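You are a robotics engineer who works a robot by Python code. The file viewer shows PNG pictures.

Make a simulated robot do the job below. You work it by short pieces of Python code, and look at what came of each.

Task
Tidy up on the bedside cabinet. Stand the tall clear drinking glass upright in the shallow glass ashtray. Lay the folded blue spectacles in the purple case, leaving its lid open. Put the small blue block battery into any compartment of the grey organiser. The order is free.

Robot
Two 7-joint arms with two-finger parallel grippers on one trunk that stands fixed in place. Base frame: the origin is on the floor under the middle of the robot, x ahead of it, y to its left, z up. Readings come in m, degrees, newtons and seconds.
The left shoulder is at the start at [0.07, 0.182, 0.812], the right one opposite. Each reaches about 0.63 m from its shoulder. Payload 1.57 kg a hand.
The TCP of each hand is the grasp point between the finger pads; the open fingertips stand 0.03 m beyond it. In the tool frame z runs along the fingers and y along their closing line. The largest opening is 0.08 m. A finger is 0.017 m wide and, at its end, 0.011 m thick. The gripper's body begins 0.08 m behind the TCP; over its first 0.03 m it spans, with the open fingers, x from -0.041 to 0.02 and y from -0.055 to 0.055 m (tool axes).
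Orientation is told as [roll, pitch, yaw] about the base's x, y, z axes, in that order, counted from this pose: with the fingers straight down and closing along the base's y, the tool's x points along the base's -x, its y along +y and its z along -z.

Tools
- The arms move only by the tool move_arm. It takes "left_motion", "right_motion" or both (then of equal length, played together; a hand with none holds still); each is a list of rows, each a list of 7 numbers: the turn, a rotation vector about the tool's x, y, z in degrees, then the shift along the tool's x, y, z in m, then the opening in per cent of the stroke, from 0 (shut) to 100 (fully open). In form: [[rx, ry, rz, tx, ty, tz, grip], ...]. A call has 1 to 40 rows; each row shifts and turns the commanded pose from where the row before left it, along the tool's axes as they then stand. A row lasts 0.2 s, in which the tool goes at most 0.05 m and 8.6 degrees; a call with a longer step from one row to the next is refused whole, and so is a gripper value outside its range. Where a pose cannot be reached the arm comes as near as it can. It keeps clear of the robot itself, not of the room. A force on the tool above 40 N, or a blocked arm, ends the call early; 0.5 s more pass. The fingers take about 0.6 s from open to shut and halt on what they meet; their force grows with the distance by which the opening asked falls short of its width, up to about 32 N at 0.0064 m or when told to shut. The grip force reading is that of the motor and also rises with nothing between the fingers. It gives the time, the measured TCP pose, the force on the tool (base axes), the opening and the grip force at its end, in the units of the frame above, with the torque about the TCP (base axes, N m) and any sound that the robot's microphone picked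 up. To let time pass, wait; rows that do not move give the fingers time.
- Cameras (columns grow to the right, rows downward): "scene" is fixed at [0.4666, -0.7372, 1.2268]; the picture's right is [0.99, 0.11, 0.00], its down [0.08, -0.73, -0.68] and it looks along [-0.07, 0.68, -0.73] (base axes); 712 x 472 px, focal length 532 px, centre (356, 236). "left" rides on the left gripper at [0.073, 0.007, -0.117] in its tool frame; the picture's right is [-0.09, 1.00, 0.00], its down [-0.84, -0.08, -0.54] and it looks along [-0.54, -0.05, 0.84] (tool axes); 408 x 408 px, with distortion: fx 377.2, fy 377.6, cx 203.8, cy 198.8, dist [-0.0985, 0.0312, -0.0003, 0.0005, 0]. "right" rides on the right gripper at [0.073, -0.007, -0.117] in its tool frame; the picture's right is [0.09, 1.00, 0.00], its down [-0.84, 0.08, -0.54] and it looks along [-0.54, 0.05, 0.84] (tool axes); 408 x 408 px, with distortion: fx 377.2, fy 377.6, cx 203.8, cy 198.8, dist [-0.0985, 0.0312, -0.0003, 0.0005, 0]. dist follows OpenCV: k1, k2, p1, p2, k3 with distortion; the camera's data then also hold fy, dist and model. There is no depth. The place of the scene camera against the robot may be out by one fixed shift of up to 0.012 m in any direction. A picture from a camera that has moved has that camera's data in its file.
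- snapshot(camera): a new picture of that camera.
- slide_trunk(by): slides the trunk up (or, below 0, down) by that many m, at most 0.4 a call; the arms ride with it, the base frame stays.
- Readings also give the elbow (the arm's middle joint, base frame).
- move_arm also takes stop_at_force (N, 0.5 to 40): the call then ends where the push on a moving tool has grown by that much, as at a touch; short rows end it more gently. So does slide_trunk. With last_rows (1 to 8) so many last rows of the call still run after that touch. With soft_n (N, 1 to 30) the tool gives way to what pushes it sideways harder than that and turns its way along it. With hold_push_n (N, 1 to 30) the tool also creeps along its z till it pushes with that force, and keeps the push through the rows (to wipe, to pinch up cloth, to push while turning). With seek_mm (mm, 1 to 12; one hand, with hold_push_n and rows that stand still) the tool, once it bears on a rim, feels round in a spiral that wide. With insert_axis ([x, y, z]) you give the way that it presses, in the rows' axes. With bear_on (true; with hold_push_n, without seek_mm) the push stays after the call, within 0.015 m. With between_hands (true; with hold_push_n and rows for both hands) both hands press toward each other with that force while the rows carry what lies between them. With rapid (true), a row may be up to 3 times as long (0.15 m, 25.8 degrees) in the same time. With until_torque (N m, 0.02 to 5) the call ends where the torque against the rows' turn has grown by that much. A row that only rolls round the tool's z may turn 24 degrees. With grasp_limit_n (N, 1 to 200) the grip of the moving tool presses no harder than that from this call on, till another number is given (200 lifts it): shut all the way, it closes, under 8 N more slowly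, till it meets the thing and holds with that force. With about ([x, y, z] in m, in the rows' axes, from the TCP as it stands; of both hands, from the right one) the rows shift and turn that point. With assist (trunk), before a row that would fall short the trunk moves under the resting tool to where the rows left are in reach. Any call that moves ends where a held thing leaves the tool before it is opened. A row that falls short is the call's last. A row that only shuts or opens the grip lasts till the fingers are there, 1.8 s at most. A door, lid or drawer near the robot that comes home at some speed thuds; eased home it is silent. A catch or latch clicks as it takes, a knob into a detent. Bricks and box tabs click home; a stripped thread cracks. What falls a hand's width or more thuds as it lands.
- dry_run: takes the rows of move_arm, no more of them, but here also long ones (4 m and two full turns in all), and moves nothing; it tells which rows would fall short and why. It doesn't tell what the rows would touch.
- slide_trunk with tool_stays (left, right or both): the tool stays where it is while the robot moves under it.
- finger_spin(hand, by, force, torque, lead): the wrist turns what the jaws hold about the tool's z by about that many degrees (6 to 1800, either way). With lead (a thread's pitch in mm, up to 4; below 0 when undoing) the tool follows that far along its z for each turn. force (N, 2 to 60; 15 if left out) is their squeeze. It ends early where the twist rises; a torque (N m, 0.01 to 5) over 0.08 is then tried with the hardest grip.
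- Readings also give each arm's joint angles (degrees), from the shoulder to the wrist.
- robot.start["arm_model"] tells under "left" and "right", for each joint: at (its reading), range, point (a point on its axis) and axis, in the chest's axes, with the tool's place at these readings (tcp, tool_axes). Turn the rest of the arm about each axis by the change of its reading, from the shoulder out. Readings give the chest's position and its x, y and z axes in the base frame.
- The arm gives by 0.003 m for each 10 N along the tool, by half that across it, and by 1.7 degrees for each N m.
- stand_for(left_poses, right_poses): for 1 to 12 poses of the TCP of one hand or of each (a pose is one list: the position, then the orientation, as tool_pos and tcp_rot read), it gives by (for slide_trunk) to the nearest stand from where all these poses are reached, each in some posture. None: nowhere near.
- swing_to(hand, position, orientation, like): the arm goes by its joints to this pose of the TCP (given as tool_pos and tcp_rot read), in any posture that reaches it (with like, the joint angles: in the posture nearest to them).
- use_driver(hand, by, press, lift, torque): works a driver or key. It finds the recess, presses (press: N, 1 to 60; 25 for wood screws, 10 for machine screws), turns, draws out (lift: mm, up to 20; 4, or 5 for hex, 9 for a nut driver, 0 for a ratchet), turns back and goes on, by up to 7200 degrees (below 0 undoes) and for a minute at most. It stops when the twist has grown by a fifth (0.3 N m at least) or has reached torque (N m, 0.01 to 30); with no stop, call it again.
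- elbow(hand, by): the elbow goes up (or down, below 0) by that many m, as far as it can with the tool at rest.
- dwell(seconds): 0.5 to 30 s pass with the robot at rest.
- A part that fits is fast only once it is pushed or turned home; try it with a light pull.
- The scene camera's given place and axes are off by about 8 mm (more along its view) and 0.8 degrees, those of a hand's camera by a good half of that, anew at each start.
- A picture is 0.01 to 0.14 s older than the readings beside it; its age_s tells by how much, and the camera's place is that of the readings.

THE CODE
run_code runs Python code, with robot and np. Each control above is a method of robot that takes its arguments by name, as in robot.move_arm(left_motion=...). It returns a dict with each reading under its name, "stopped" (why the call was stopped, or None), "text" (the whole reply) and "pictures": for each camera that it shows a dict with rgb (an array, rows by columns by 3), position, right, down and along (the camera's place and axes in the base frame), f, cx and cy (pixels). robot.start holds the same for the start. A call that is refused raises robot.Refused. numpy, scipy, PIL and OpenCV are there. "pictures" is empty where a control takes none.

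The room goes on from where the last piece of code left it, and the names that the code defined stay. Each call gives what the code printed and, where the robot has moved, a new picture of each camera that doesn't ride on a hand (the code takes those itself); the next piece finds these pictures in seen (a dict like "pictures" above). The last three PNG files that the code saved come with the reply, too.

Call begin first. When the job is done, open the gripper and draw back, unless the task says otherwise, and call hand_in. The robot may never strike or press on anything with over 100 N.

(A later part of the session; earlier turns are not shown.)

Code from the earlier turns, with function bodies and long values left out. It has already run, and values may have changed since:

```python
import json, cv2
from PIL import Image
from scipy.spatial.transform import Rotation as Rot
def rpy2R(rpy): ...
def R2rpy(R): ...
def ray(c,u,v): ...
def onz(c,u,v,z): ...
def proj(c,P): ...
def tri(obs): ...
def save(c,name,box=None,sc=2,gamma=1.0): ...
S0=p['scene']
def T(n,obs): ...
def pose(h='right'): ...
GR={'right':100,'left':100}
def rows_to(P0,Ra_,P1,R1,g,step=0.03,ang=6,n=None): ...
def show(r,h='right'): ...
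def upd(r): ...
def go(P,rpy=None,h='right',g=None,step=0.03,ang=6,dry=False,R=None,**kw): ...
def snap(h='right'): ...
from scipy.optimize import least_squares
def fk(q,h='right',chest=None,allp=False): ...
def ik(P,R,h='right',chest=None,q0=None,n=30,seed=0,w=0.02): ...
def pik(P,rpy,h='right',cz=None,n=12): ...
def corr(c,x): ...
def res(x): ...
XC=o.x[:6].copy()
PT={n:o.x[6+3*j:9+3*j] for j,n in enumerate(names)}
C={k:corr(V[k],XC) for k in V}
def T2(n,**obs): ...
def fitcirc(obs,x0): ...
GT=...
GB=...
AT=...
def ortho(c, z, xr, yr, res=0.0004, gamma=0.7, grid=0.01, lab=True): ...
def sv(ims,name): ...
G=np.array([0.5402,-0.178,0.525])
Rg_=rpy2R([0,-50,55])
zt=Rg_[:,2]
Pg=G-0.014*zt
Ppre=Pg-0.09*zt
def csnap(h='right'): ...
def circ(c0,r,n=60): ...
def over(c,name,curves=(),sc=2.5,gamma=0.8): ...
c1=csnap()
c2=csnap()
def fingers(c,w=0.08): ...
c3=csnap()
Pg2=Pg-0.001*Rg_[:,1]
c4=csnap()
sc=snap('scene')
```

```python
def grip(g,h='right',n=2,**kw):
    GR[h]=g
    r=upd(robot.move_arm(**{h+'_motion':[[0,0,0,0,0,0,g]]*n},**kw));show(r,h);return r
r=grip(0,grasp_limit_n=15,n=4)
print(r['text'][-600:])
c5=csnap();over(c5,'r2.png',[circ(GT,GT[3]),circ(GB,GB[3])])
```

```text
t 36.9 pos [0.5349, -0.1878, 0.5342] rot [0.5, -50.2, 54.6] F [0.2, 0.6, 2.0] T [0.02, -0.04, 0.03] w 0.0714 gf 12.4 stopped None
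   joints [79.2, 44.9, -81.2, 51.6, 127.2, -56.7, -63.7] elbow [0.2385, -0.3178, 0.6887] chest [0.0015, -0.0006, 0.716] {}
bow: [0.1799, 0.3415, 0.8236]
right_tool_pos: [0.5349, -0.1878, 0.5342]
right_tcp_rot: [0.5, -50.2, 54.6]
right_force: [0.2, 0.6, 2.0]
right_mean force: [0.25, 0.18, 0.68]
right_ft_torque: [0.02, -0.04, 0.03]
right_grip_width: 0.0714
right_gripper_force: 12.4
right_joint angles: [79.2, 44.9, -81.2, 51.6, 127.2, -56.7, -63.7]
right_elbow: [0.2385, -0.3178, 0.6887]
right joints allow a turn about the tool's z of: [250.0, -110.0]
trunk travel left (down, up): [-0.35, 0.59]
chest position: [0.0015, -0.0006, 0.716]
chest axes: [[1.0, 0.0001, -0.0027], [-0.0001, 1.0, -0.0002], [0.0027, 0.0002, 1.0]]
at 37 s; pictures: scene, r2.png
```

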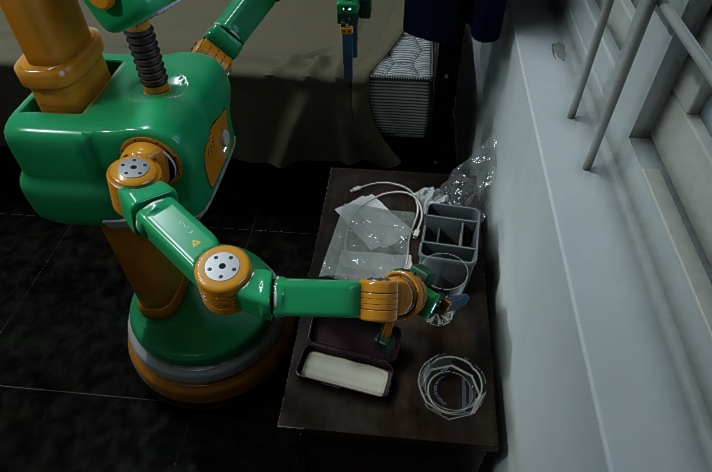

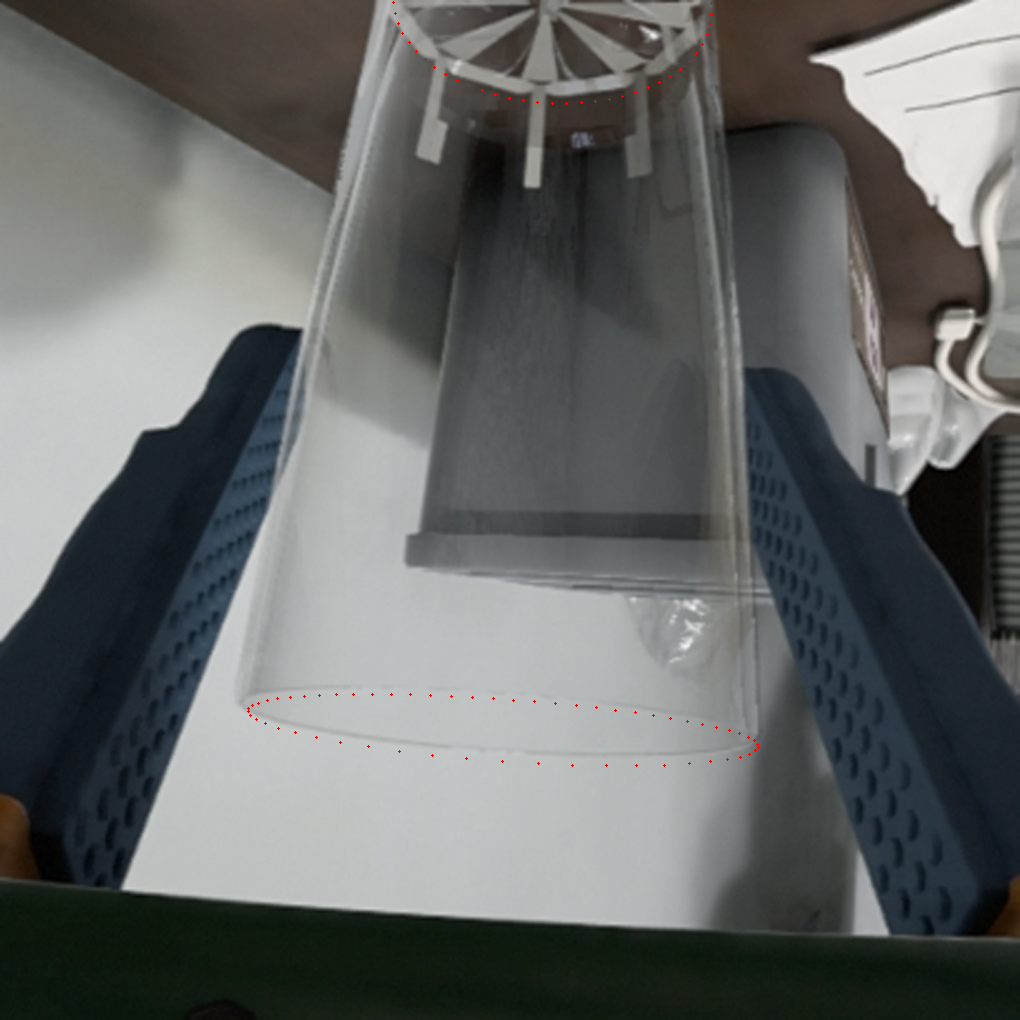

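```python
Pgr,Rgr=pose()
base_t=Rgr.T@(np.array([0.5402,-0.178,0.451])-Pgr);up_t=Rgr.T@np.array([0,0,1.])
print(base_t,up_t)
r=go(Pgr+[0,-0.003,0.02],R=Rgr,step=0.005)
r=go(Pgr+[0,-0.015,0.06],R=Rgr,step=0.01)
r=upd(robot.dwell(seconds=1));print(r.get('right_mean force'))
c6=csnap();P,R=pose();b=P+R@base_t
over(c6,'r2.png',[circ(b+[0,0,0.12],0.039),circ(b+[0,0,0.002],0.027)])
```

```text
[0.05684257 0.00081784 0.06176263] [-0.76828352  0.00558594 -0.64008533]
t 38.8 pos [0.534, -0.1901, 0.5542] rot [0.8, -50.2, 54.4] F [1.1, 0.0, 0.2] T [-0.02, -0.05, -0.04] w 0.0754 gf 16.1 stopped None
   joints [84.7, 45.7, -86.4, 52.1, 130.4, -57.8, -62.3] elbow [0.2393, -0.3246, 0.6992] chest [0.0029, -0.0002, 0.7141] {}
t 40.3 pos [0.536, -0.2032, 0.5934] rot [0.8, -50.2, 54.4] F [0.8, 0.2, -2.2] T [0.0, 0.03, -0.02] w 0.0753 gf 15.5 stopped None
   joints [90.4, 45.4, -85.0, 48.0, 129.0, -65.3, -60.5] elbow [0.2399, -0.3232, 0.7185] chest [0.0033, -0.0003, 0.7141] {}
[0.12, 0.0, -2.51]
at 41 s; pictures: scene, r2.png
```

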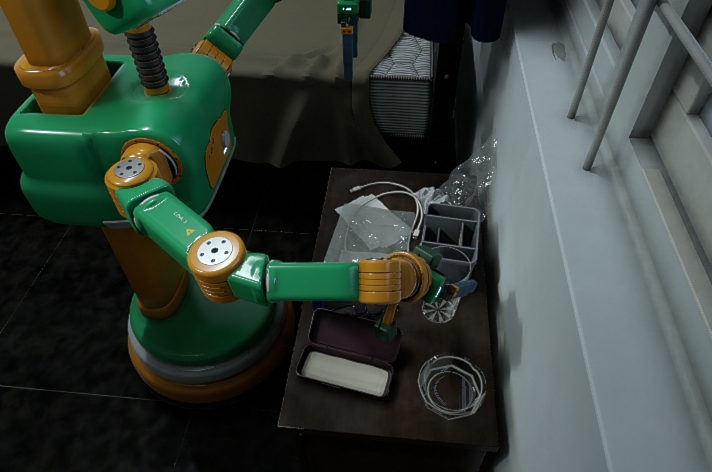

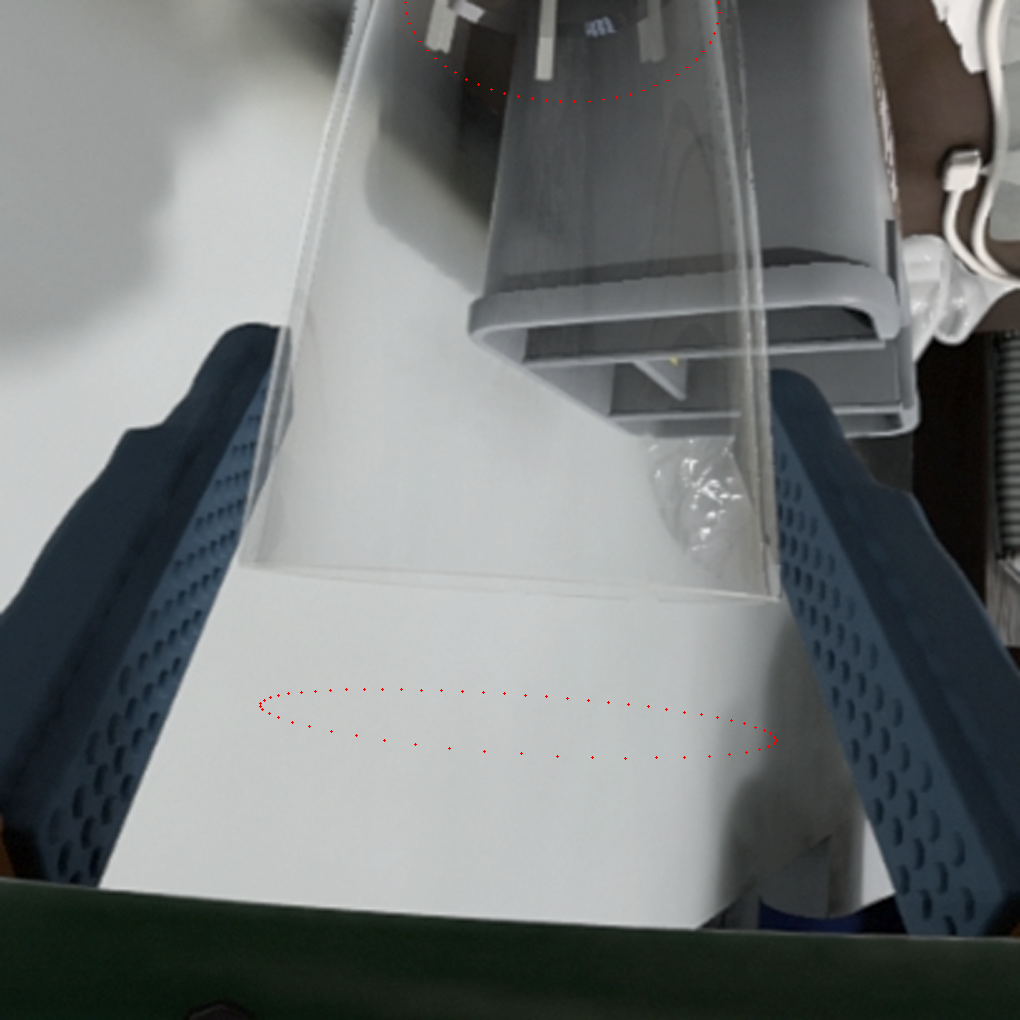

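```python
fl=[]
for obs in ([(c1,441,53),(c2,460,87),(c3,444,125),(c4,428,167),(C['k'],408*1.25,424*1.25),(C['f'],365*1.25,673*1.25)],):
    pass
F={'l':[(c1,441,53),(c2,460,87),(c3,444,125),(c4,428,167)],'m':[(c1,501,72),(c2,532,107),(c3,531,148),(c4,533,192)],'r':[(c1,562,62),(c2,605,98),(c3,620,138),(c4,641,181)]}
FP={}
for k,ob in F.items():
    P_,e=tri([(c,u/2.5,v/2.5) for c,u,v in ob]);print(k,np.round(P_,4),np.round(e,1).tolist(),np.linalg.norm(P_[:2]-G[:2]))
    # intersect c5 ray with the cone radius instead
    uv={'l':(428,162),'m':(533,187),'r':(641,176)}[k]
    o_,d_=ray(c5,uv[0]/2.5,uv[1]/2.5);ts=np.linspace(0.15,0.25,1000);Q=o_+ts[:,None]*d_
    rr=np.linalg.norm(Q[:,:2]-G[:2],axis=1);i=np.argmin(np.abs(rr-0.029)+(ts<ts[rr.argmin()])*1);FP[k]=Q[i];print('   ',np.round(Q[i],4))
nrm=Rgr[:,1]
def model(x):
    Rr=Rot.from_rotvec(nrm*x[3]).as_matrix();top=np.array([0.5402,-0.178,0.571])
    f=lambda Q:(np.atleast_2d(Q)-top)@Rr.T+top+x[:3]
    return f
top=np.array([0.5402,-0.178,0.571])
e5=proj(c5,[top-0.0395*nrm,top+0.0395*nrm])*2.5;print(e5)
off=np.array([[238,703],[760,742]])-e5
def f(x):
    m=model(x)
    a=proj(c6,m([FP['l'],FP['m'],FP['r']]))*2.5-[[438,51],[544,79],[652,62]]
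    b_=proj(c6,m([top-0.0395*nrm,top+0.0395*nrm]))*2.5+off-[[240,565],[779,600]]
    return np.r_[a.ravel(),b_.ravel()]
o=least_squares(f,[0,-0.015,0.04,0],x_scale=0.001);print(o.x,np.degrees(o.x[3]),np.round(o.fun,1))
bnow=model(o.x)([0.5402,-0.178,0.451])[0];print('base now',bnow,'tcp',pose()[0])
sc=snap('scene');save(sc,'s.png',box=(380,230,520,430),sc=5,gamma=0.7)
```

```text
l [ 0.566  -0.1765  0.4737] [[0.1, -0.4], [-1.2, 0.8], [-0.5, -1.1], [2.1, 0.9]] 0.025839607298951104
    [ 0.5686 -0.1722  0.4715]
m [ 0.5566 -0.1548  0.4707] [[0.3, -0.5], [-1.1, 1.3], [-0.5, -1.0], [1.5, 0.3]] 0.028402308597539883
    [ 0.5563 -0.154   0.4709]
r [ 0.5352 -0.1513  0.4709] [[0.4, -0.2], [-0.6, 0.9], [-0.5, -1.2], [0.9, 0.4]] 0.027163222115914116
    [ 0.5352 -0.1494  0.4706]
[[242.49514104 703.97072415]
 [753.95336961 739.74080804]]
[-0.002348   -0.0235968   0.03869301 -0.01990248] -1.1403281376031715 [-1.7 -2.2 -2.9  0.2 -2.4  1.   3.4 -3.   2.2  3.9]
base now [ 0.53922241 -0.19964104  0.48971678] tcp [ 0.5359 -0.2033  0.5932]
at 41 s; pictures: s.png
```

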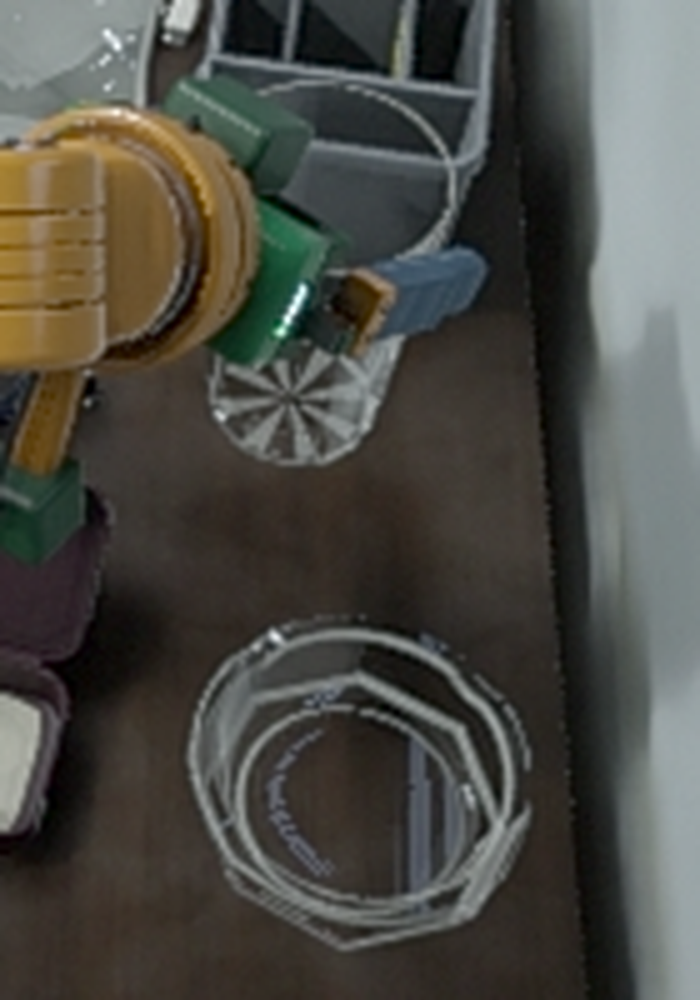

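```python
SO={'A':(416.75,297),'B':(337,297),'C':(319.5,275.75),'D':(437,313),'E':(278,426.25),'F':(497.5,447),'G':(316.75,295.75),'H':(318,290.25),'I':(397.75,305.5)}
def f(x):
    c=corr(S0,x);return np.r_[np.ravel([proj(c,PT[n])[0]-SO[n] for n in SO]),x[:3]/0.01*0.5,x[3:]/0.014*0.5]
o=least_squares(f,np.zeros(6),x_scale=0.001);XS=o.x;print(XS,np.round(o.fun,1))
SC=corr(S0,XS);C['s']=SC
print('base in scene',onz(SC,380+291/5,230+398/5,0.490))
print('ash floor ring',[np.round(onz(SC,380+u/5,230+v/5,0.455),4) for u,v in [(236,800),(475,815),(345,705),(365,903)]])
print('ash rim',[np.round(onz(SC,380+u/5,230+v/5,0.48),4) for u,v in [(190,760),(531,785),(350,617),(365,925)]])
P,R=pose();base_t=R.T@(bnow-P)
r=go(P+[0,-0.01,0.025],R=R,step=0.01)
Rp=Rot.from_euler('z',-35,degrees=True).as_matrix()@R
Ab=np.array([0.5605,-0.3285,0.515])
r=go(Ab-Rp@base_t,R=Rp,step=0.012,ang=3,dry=True)
```

```text
[-0.00344902 -0.00859935 -0.01675333  0.00279456 -0.00818771  0.00851817] [-0.  -0.2 -0.3 -0.6 -0.3  0.4  0.5  0.4 -0.1 -0.7  0.4  0.5  0.5  0.8
  0.1  0.2 -0.8 -0.8 -0.2 -0.4 -0.8  0.1 -0.3  0.3]
base in scene [ 0.53898117 -0.19764146  0.49      ]
ash floor ring [array([ 0.5251, -0.3308,  0.455 ]), array([ 0.6006, -0.3284,  0.455 ]), array([ 0.5601, -0.2935,  0.455 ]), array([ 0.5654, -0.3614,  0.455 ])]
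ash rim [array([ 0.5086, -0.3317,  0.48  ]), array([ 0.614 , -0.3297,  0.48  ]), array([ 0.5591, -0.2756,  0.48  ]), array([ 0.562 , -0.3805,  0.48  ])]
t 42.4 pos [0.535, -0.2125, 0.6189] rot [0.8, -50.2, 54.4] F [0.9, -0.6, -2.6] T [-0.01, 0.01, 0.02] w 0.0753 gf 15.4 stopped None
   joints [94.1, 44.4, -84.0, 43.5, 128.2, -70.6, -60.3] elbow [0.2402, -0.3176, 0.7285] chest [0.0033, -0.0003, 0.7141] {}
every row is in reach
at 42 s; pictures: scene
```

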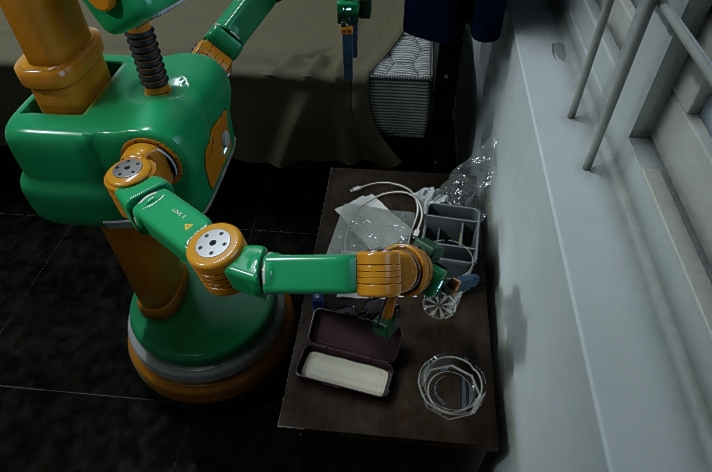

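```python
Ab=np.array([0.5612,-0.3288,0.515])
r=go(Ab-Rp@base_t,R=Rp,step=0.012,ang=3)
c7=csnap();P,R=pose();b=P+R@base_t;print(b)
over(c7,'r2.png',[circ(b+[0,0,0.12],0.039),circ(b+[0,0,0.002],0.027),circ(AT,AT[3])])
def sover(name,curves,box=(380,270,520,430),sc=6):
    c=snap('scene');im=c['rgb'][box[1]:box[3],box[0]:box[2]];im=(255*(im/255.)**0.7).astype(np.uint8)
    im=cv2.resize(im,None,fx=sc,fy=sc,interpolation=cv2.INTER_CUBIC)
    for cu in curves:
        for q in proj(SC,cu): cv2.circle(im,(int((q[0]-box[0])*sc),int((q[1]-box[1])*sc)),1,(255,0,0),-1)
    Image.fromarray(im).save(name);return c
_=sover('s.png',[circ(b+[0,0,0.12],0.039),circ(b,0.027),[b]])
```

```text
t 45.2 pos [0.556, -0.3316, 0.6189] rot [0.4, -50.5, 19.8] F [0.9, -0.4, -2.4] T [-0.01, 0.02, -0.04] w 0.0753 gf 15.2 stopped None
   joints [95.9, 58.5, -89.6, 56.4, 112.1, -50.1, -29.3] elbow [0.2034, -0.3578, 0.7308] chest [0.0032, -0.0004, 0.7183] {}
[ 0.56148368 -0.33075262  0.51544752]
at 45 s; pictures: scene, r2.png, s.png
```

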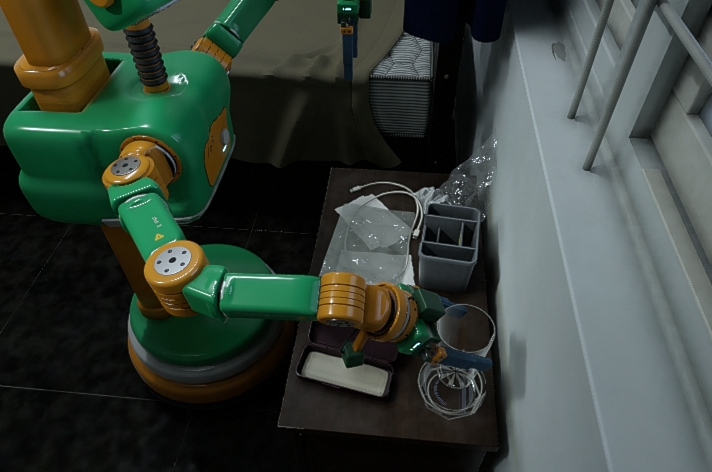

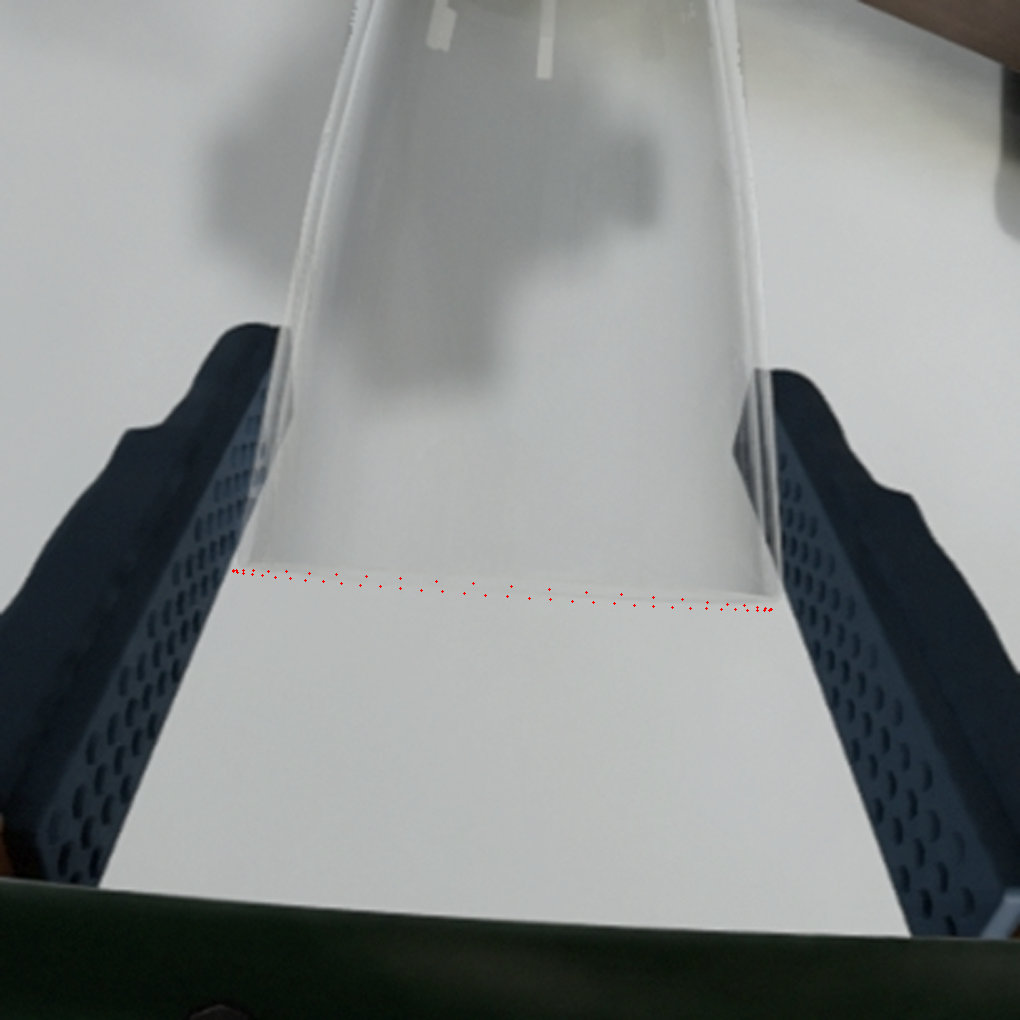

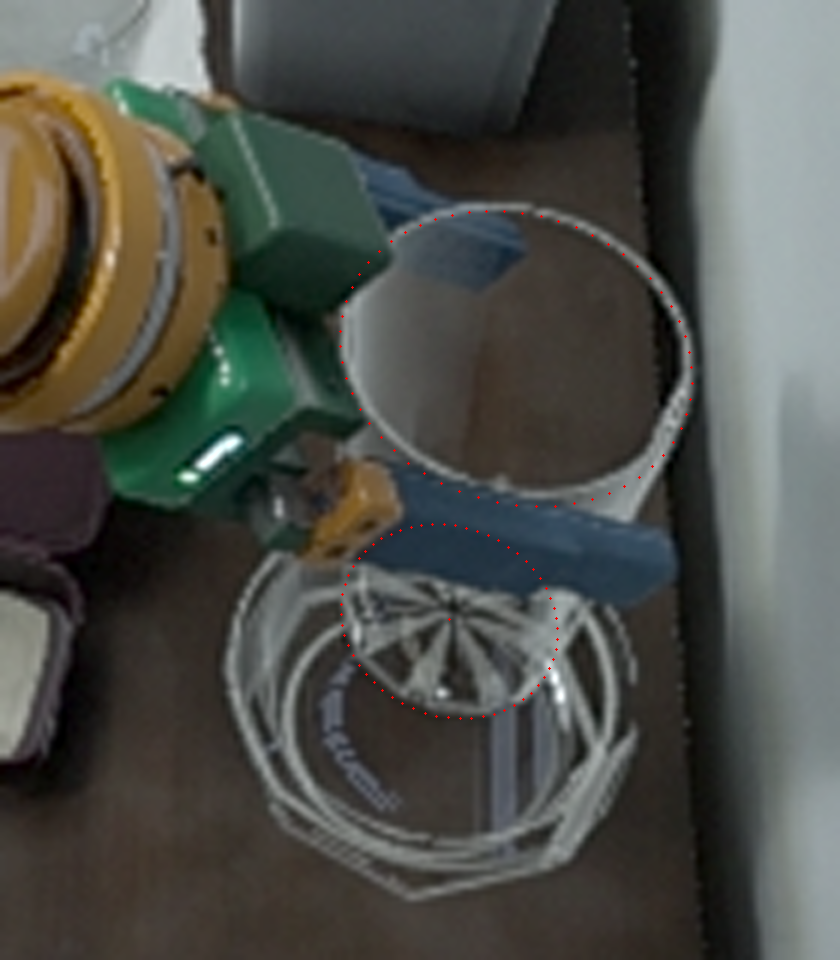

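```python
P,R=pose()
r=go(P+[-0.0005,0,-0.04],R=Rp,step=0.008,stop_at_force=3)
P,R=pose();b=P+R@base_t;print(b)
_=sover('s1.png',[circ(b+[0,0,0.12],0.039),circ(b,0.027),[b]])
r=go(P+[0,0,-0.026],R=Rp,step=0.0015,stop_at_force=2.5)
r=upd(robot.dwell(seconds=0.6));print(r.get('right_mean force'))
P,R=pose();b=P+R@base_t;print(b)
_=sover('s.png',[circ(b+[0,0,0.12],0.039),circ(b,0.027),[b]])
c8=csnap();over(c8,'r2.png',[circ(b+[0,0,0.12],0.039),circ(b+[0,0,0.002],0.027),circ(AT,AT[3])])
```

```text
t 47.3 pos [0.5563, -0.3298, 0.5795] rot [0.7, -50.0, 19.5] F [0.3, 0.5, -2.3] T [-0.04, 0.01, -0.02] w 0.0753 gf 15.3 stopped None
   joints [88.7, 58.8, -88.5, 57.0, 113.5, -44.7, -31.9] elbow [0.1996, -0.3575, 0.7157] chest [0.0032, -0.0004, 0.7183] {}
[ 0.5608178  -0.32893605  0.47600098]
t 50.9 pos [0.5563, -0.3304, 0.5622] rot [0.8, -50.3, 19.4] F [0.7, -0.6, -0.9] T [0.02, 0.0, 0.0] w 0.0753 gf 15.5 stopped stopped in row 15 (right hand): the force on the tool changed by as much as was asked; the commanded pose now lies on the row's line, as far along as the tool got
   joints [85.0, 58.9, -87.4, 57.1, 114.5, -41.9, -33.8] elbow [0.2023, -0.3588, 0.7074] chest [0.0029, -0.0004, 0.7182] {}
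[0.31, -0.43, -0.88]
[ 0.5613906  -0.32924842  0.4587255 ]
at 51 s; pictures: scene, s1.png, s.png, r2.png
```

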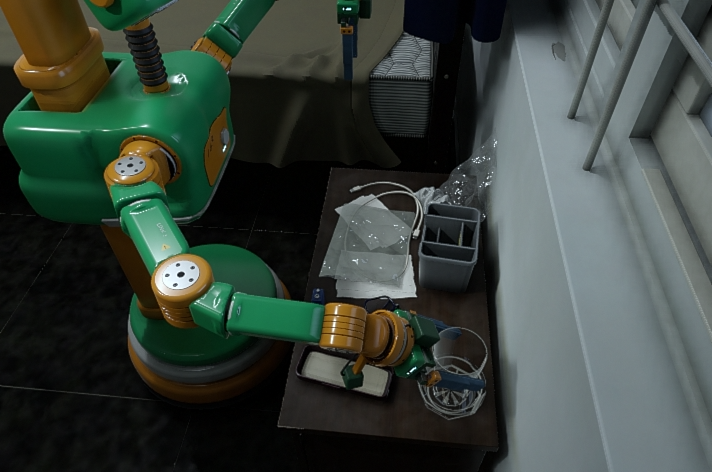

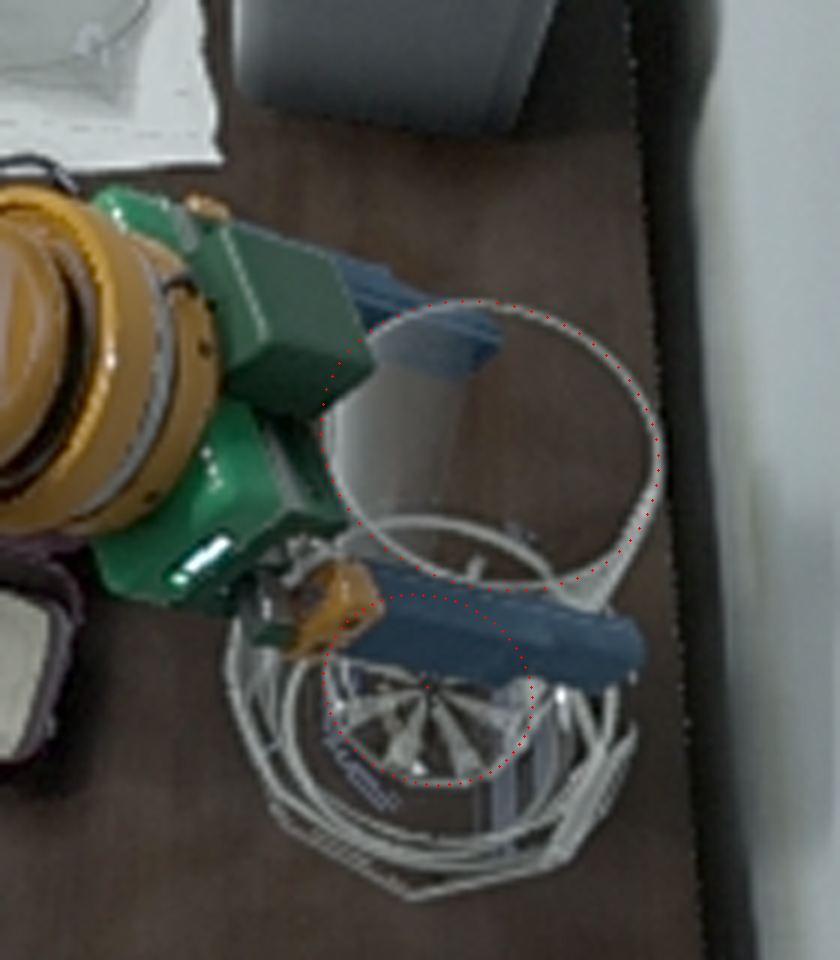

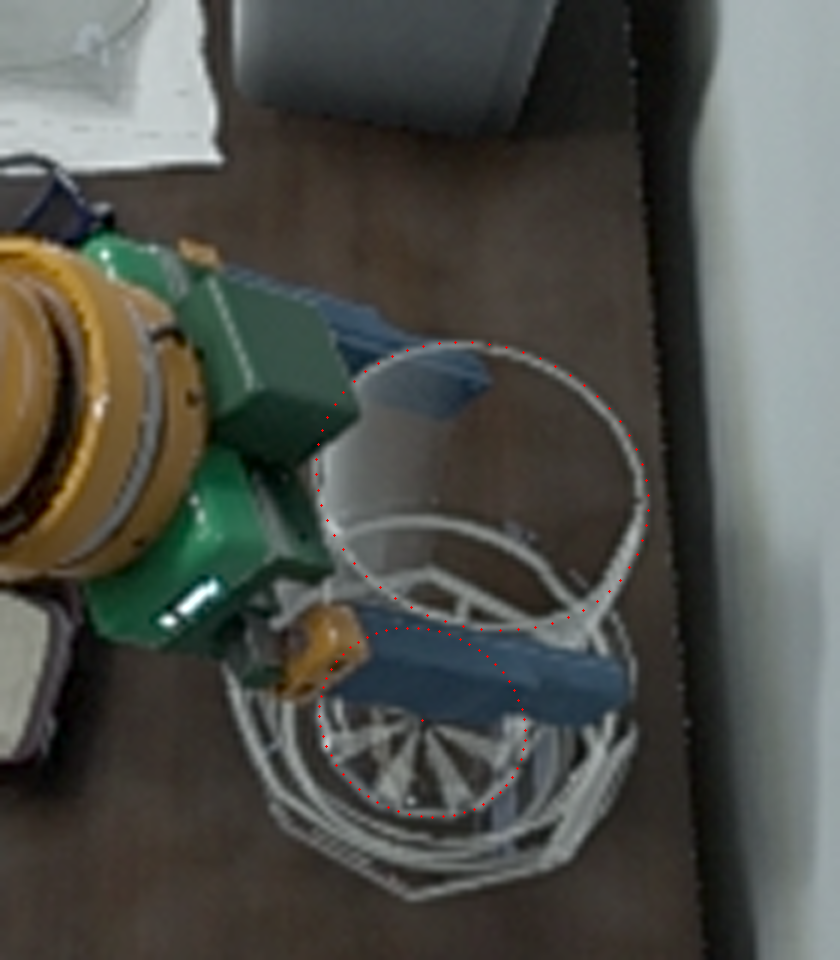

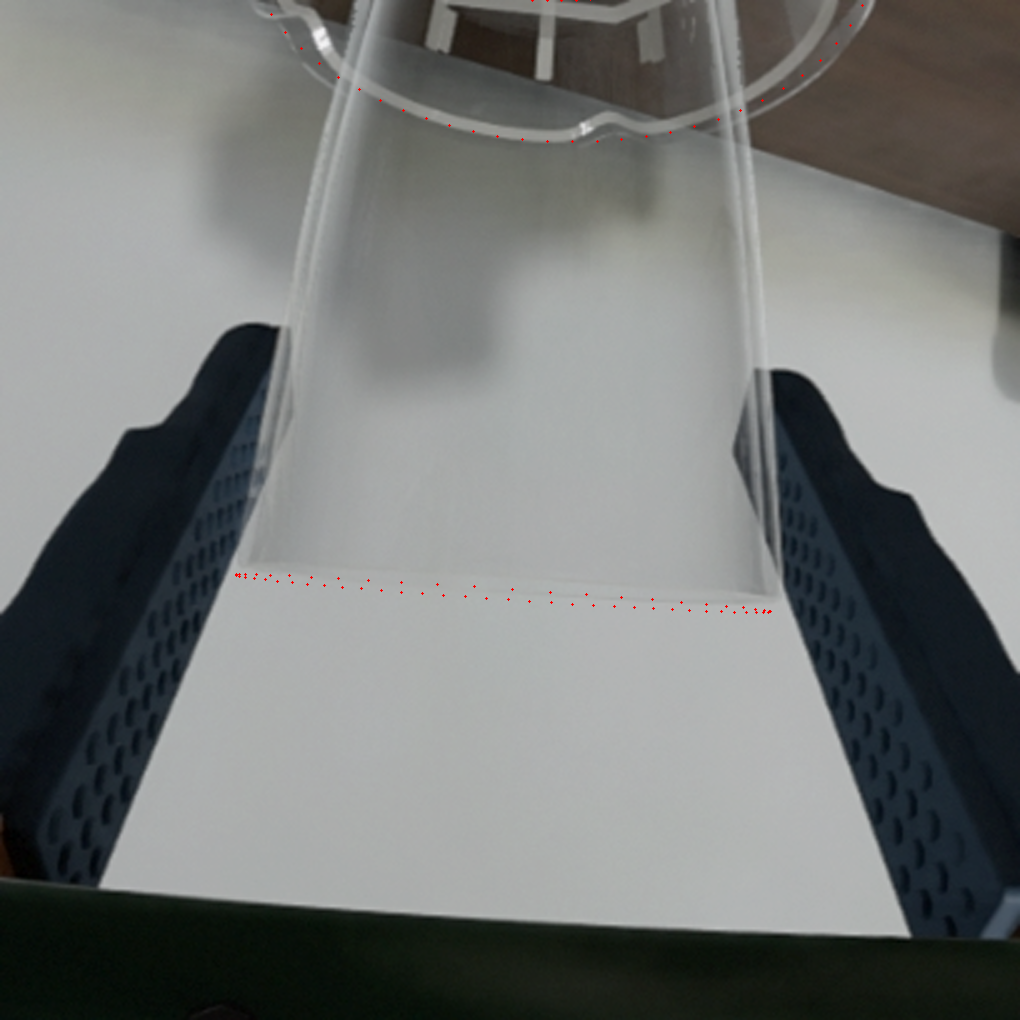

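```python
P,R=pose()
d=R.T@np.array([0,0,-0.0005])
r=upd(robot.move_arm(right_motion=[[0,0,0,*map(float,d),0],[0,0,0,0,0,0,0],[0,0,0,0,0,0,0]]));show(r);print(r.get('right_mean force'))
r=grip(100,n=4);print(r.get('right_mean force'))
c9=csnap();over(c9,'r2.png',[circ(AT,AT[3])])
```

```text
t 52.1 pos [0.5564, -0.3303, 0.5622] rot [0.8, -50.3, 19.4] F [0.1, -0.4, -0.9] T [0.02, -0.01, -0.01] w 0.0753 gf 15.7 stopped None
   joints [85.0, 58.9, -87.4, 57.1, 114.5, -42.0, -33.8] elbow [0.2023, -0.3588, 0.7074] chest [0.003, -0.0004, 0.7183] {}
[0.27, -0.54, -0.54]
t 53.3 pos [0.5551, -0.3295, 0.561] rot [1.0, -50.1, 19.4] F [-0.3, -0.9, -0.3] T [-0.01, 0.01, 0.02] w 0.0801 gf 0.0 stopped None
   joints [84.9, 58.8, -87.4, 57.1, 114.5, -41.9, -33.8] elbow [0.202, -0.3565, 0.7053] chest [0.0028, -0.0002, 0.7183] {}
[-0.04, -0.26, -0.35]
at 53 s; pictures: scene, r2.png
```

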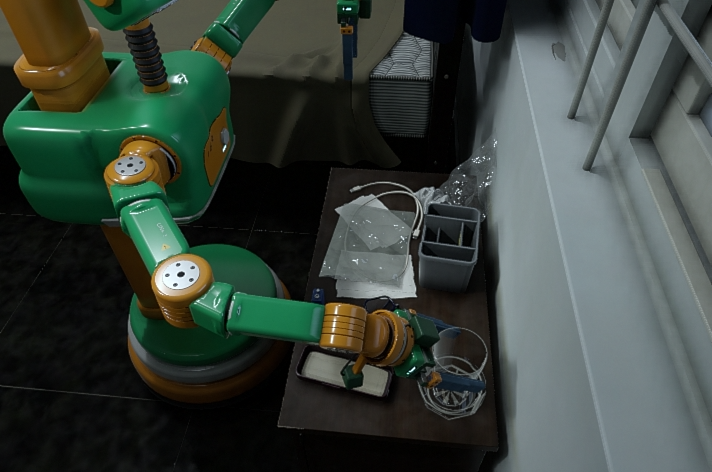

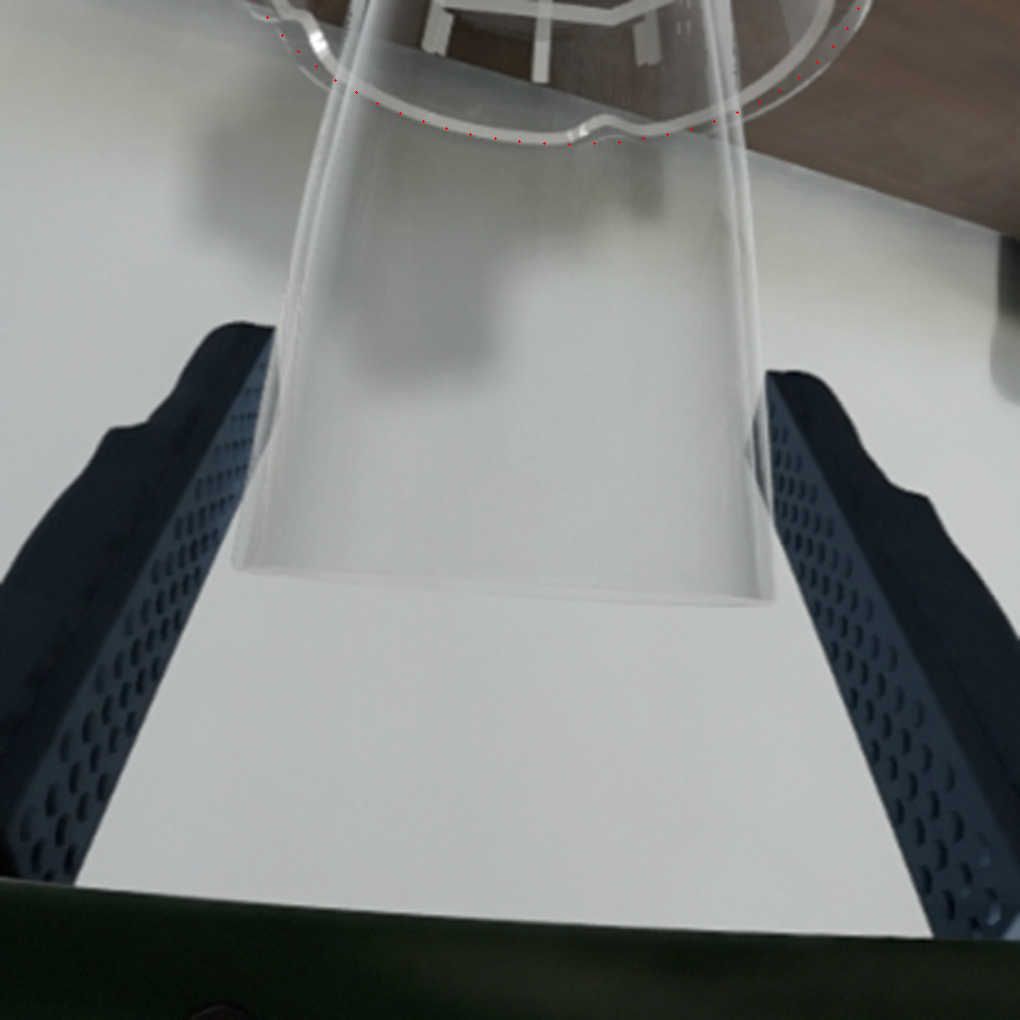

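```python
rows=[[0,0,0,0.643*0.004,0,-0.766*0.004,100]]*10+[[0,0,0,0.643*0.008,0,-0.766*0.008,100]]*5
r=upd(robot.move_arm(right_motion=rows,stop_at_force=3));show(r)
c10=csnap();bb=np.array([0.5614,-0.3292,0.458]);over(c10,'r2.png',[circ(AT,AT[3]),circ(bb+[0,0,0.12],0.039)])
_=sover('s.png',[circ(bb+[0,0,0.12],0.039),circ(bb,0.027),[bb]])
```

```text
t 57.4 pos [0.4802, -0.3574, 0.5603] rot [0.9, -50.1, 19.4] F [-0.1, 0.9, -0.4] T [0.0, -0.02, -0.03] w 0.0801 gf 0.0 stopped None
   joints [82.1, 80.9, -86.5, 81.9, 113.2, -39.5, -30.9] elbow [0.1278, -0.3947, 0.7125] chest [0.0015, -0.0011, 0.7185] {}
at 57 s; pictures: scene, r2.png, s.png
```

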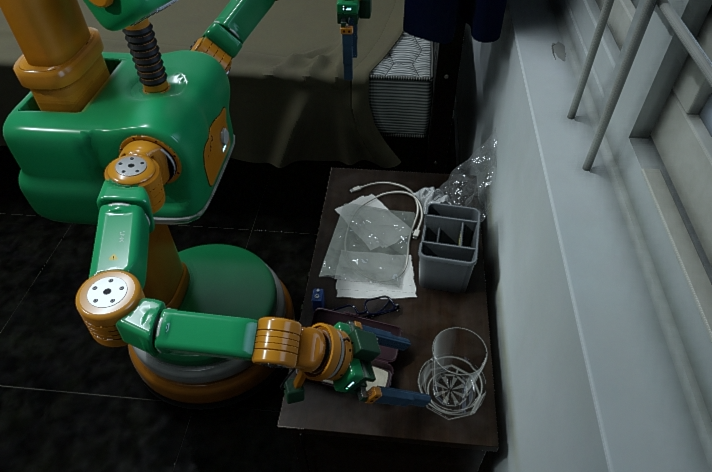

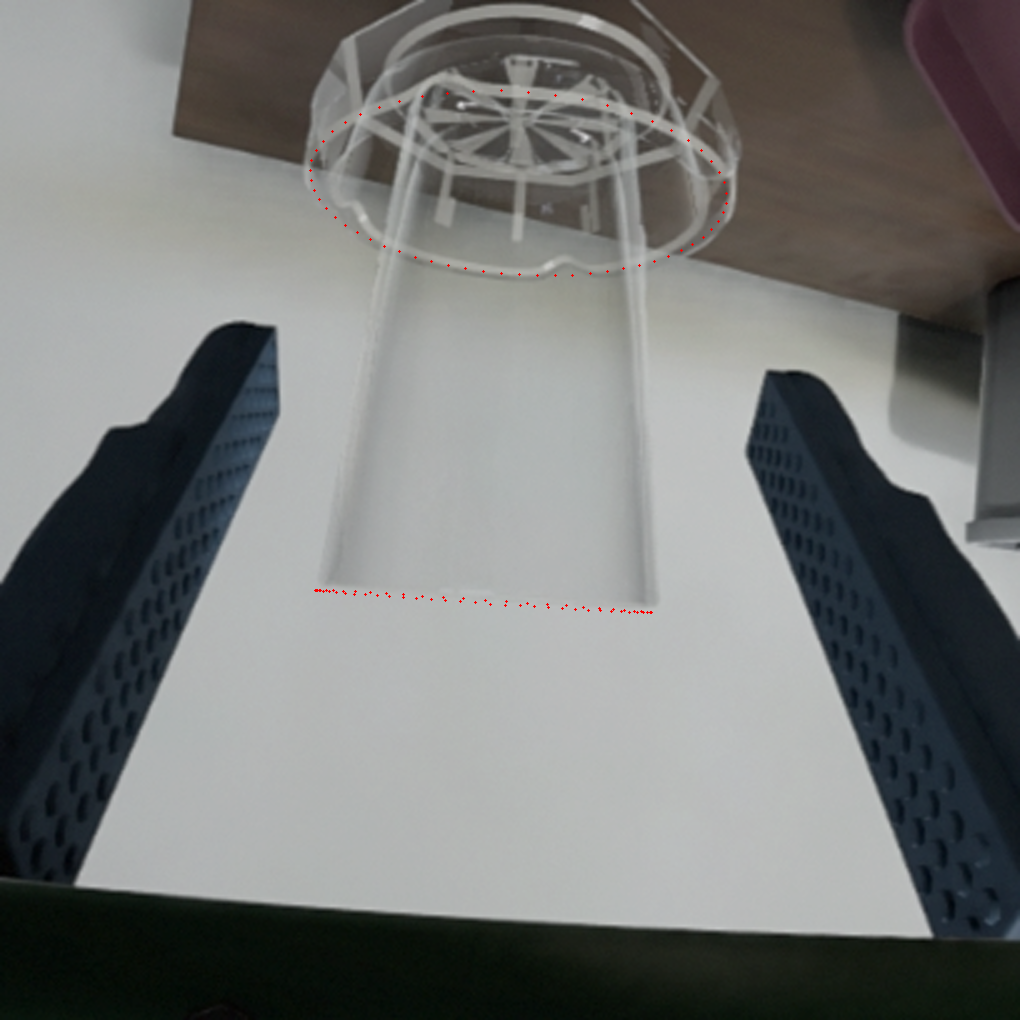

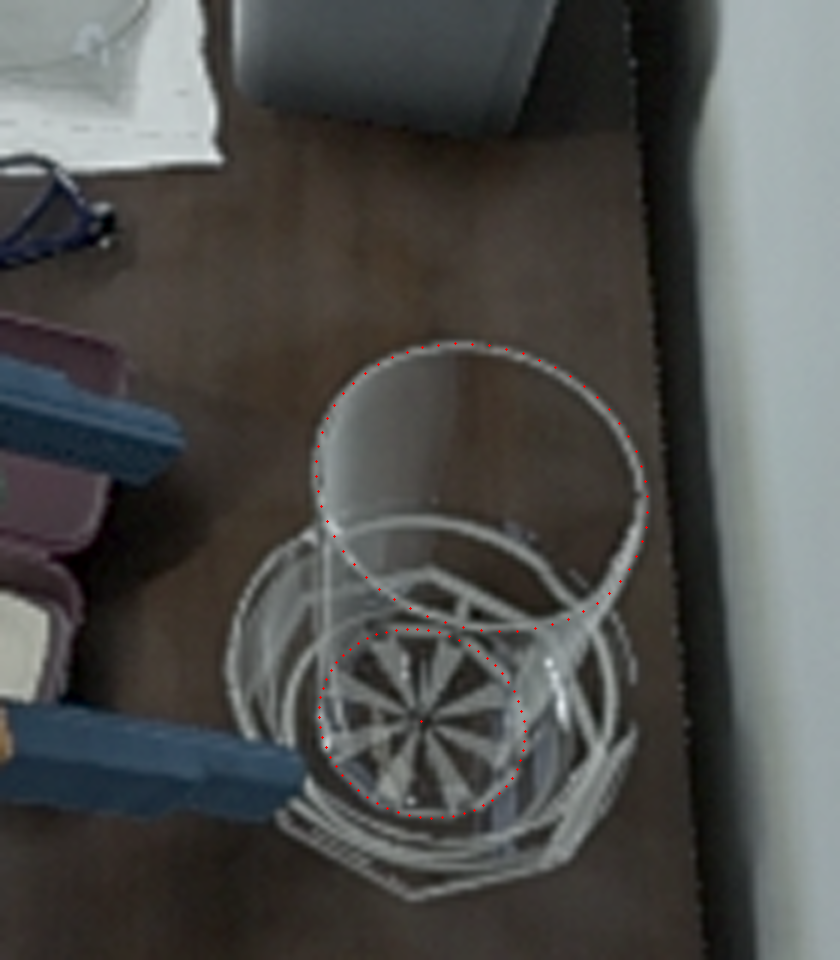

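```python
r=go([0.45,-0.33,0.65],[0,-35,10],step=0.02)
Rv=Rot.from_euler('y',-22,degrees=True).as_matrix()@rpy2R([0,0,-90])
print(R2rpy(Rv))
r=go([0.46,-0.15,0.66],[0,-10,0],dry=True)
r=go([0.46,-0.15,0.66],[0,-10,0])
r=go([0.46,-0.07,0.65],[0,-6,-6],dry=True)
```

```text
t 59.0 pos [0.4505, -0.3301, 0.6489] rot [-0.1, -35.4, 9.7] F [-0.1, 0.7, 0.2] T [0.01, 0.01, 0.02] w 0.0801 gf 0.0 stopped None
   joints [102.4, 74.7, -78.3, 91.8, 89.2, -78.3, 8.0] elbow [0.1459, -0.3844, 0.7396] chest [0.0016, -0.0011, 0.7185] {}
[ 22.   0. -90.]
every row is in reach
t 61.5 pos [0.4592, -0.15, 0.6599] rot [-0.2, -10.1, 0.2] F [-0.9, 0.9, -0.9] T [0.02, 0.01, 0.0] w 0.0801 gf 0.0 stopped None
   joints [111.1, 24.9, -85.1, 62.3, 94.4, -103.0, 38.1] elbow [0.2606, -0.2539, 0.7914] chest [0.0008, -0.0, 0.7157] {}
every row is in reach
at 61 s; pictures: scene
```

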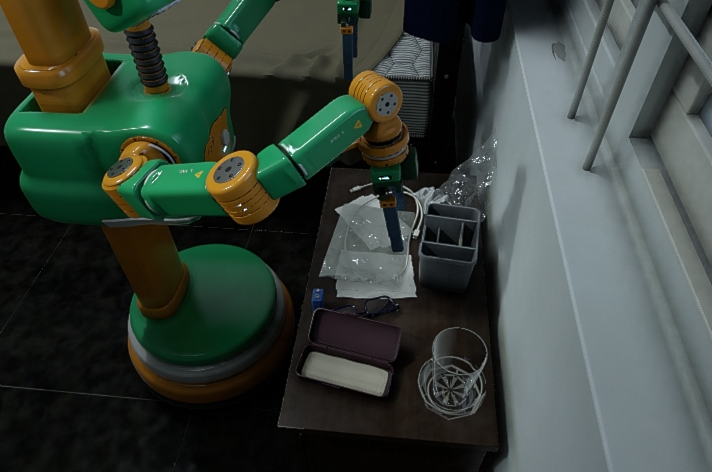

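```python
r=go([0.46,-0.07,0.64],[0,-6,-6])
C['l']=csnap();save(C['l'],'r1.png',gamma=0.7)
r=go([0.52,-0.08,0.64],R=Rv,dry=True)
r=go([0.52,-0.08,0.64],R=Rv)
C['m']=csnap();save(C['m'],'r2.png',gamma=0.6)
```

```text
t 62.5 pos [0.4588, -0.0709, 0.6418] rot [-0.1, -5.7, -5.9] F [0.0, -0.4, -0.1] T [-0.01, -0.06, 0.0] w 0.0801 gf 0.1 stopped None
   joints [108.5, 4.6, -84.9, 43.6, 93.9, -103.6, 45.8] elbow [0.2797, -0.1763, 0.7836] chest [0.0008, 0.0005, 0.7157] {}
every row is in reach
t 66.1 pos [0.5212, -0.0795, 0.6399] rot [21.9, 0.2, -90.0] F [0.3, 0.7, 0.0] T [0.0, 0.0, -0.01] w 0.0801 gf 0.0 stopped None
   joints [108.1, 8.7, -90.5, 48.4, 88.0, -86.2, 129.8] elbow [0.2791, -0.1937, 0.7829] chest [0.0009, 0.0003, 0.7155] {}
at 66 s; pictures: scene, r1.png, r2.png
```

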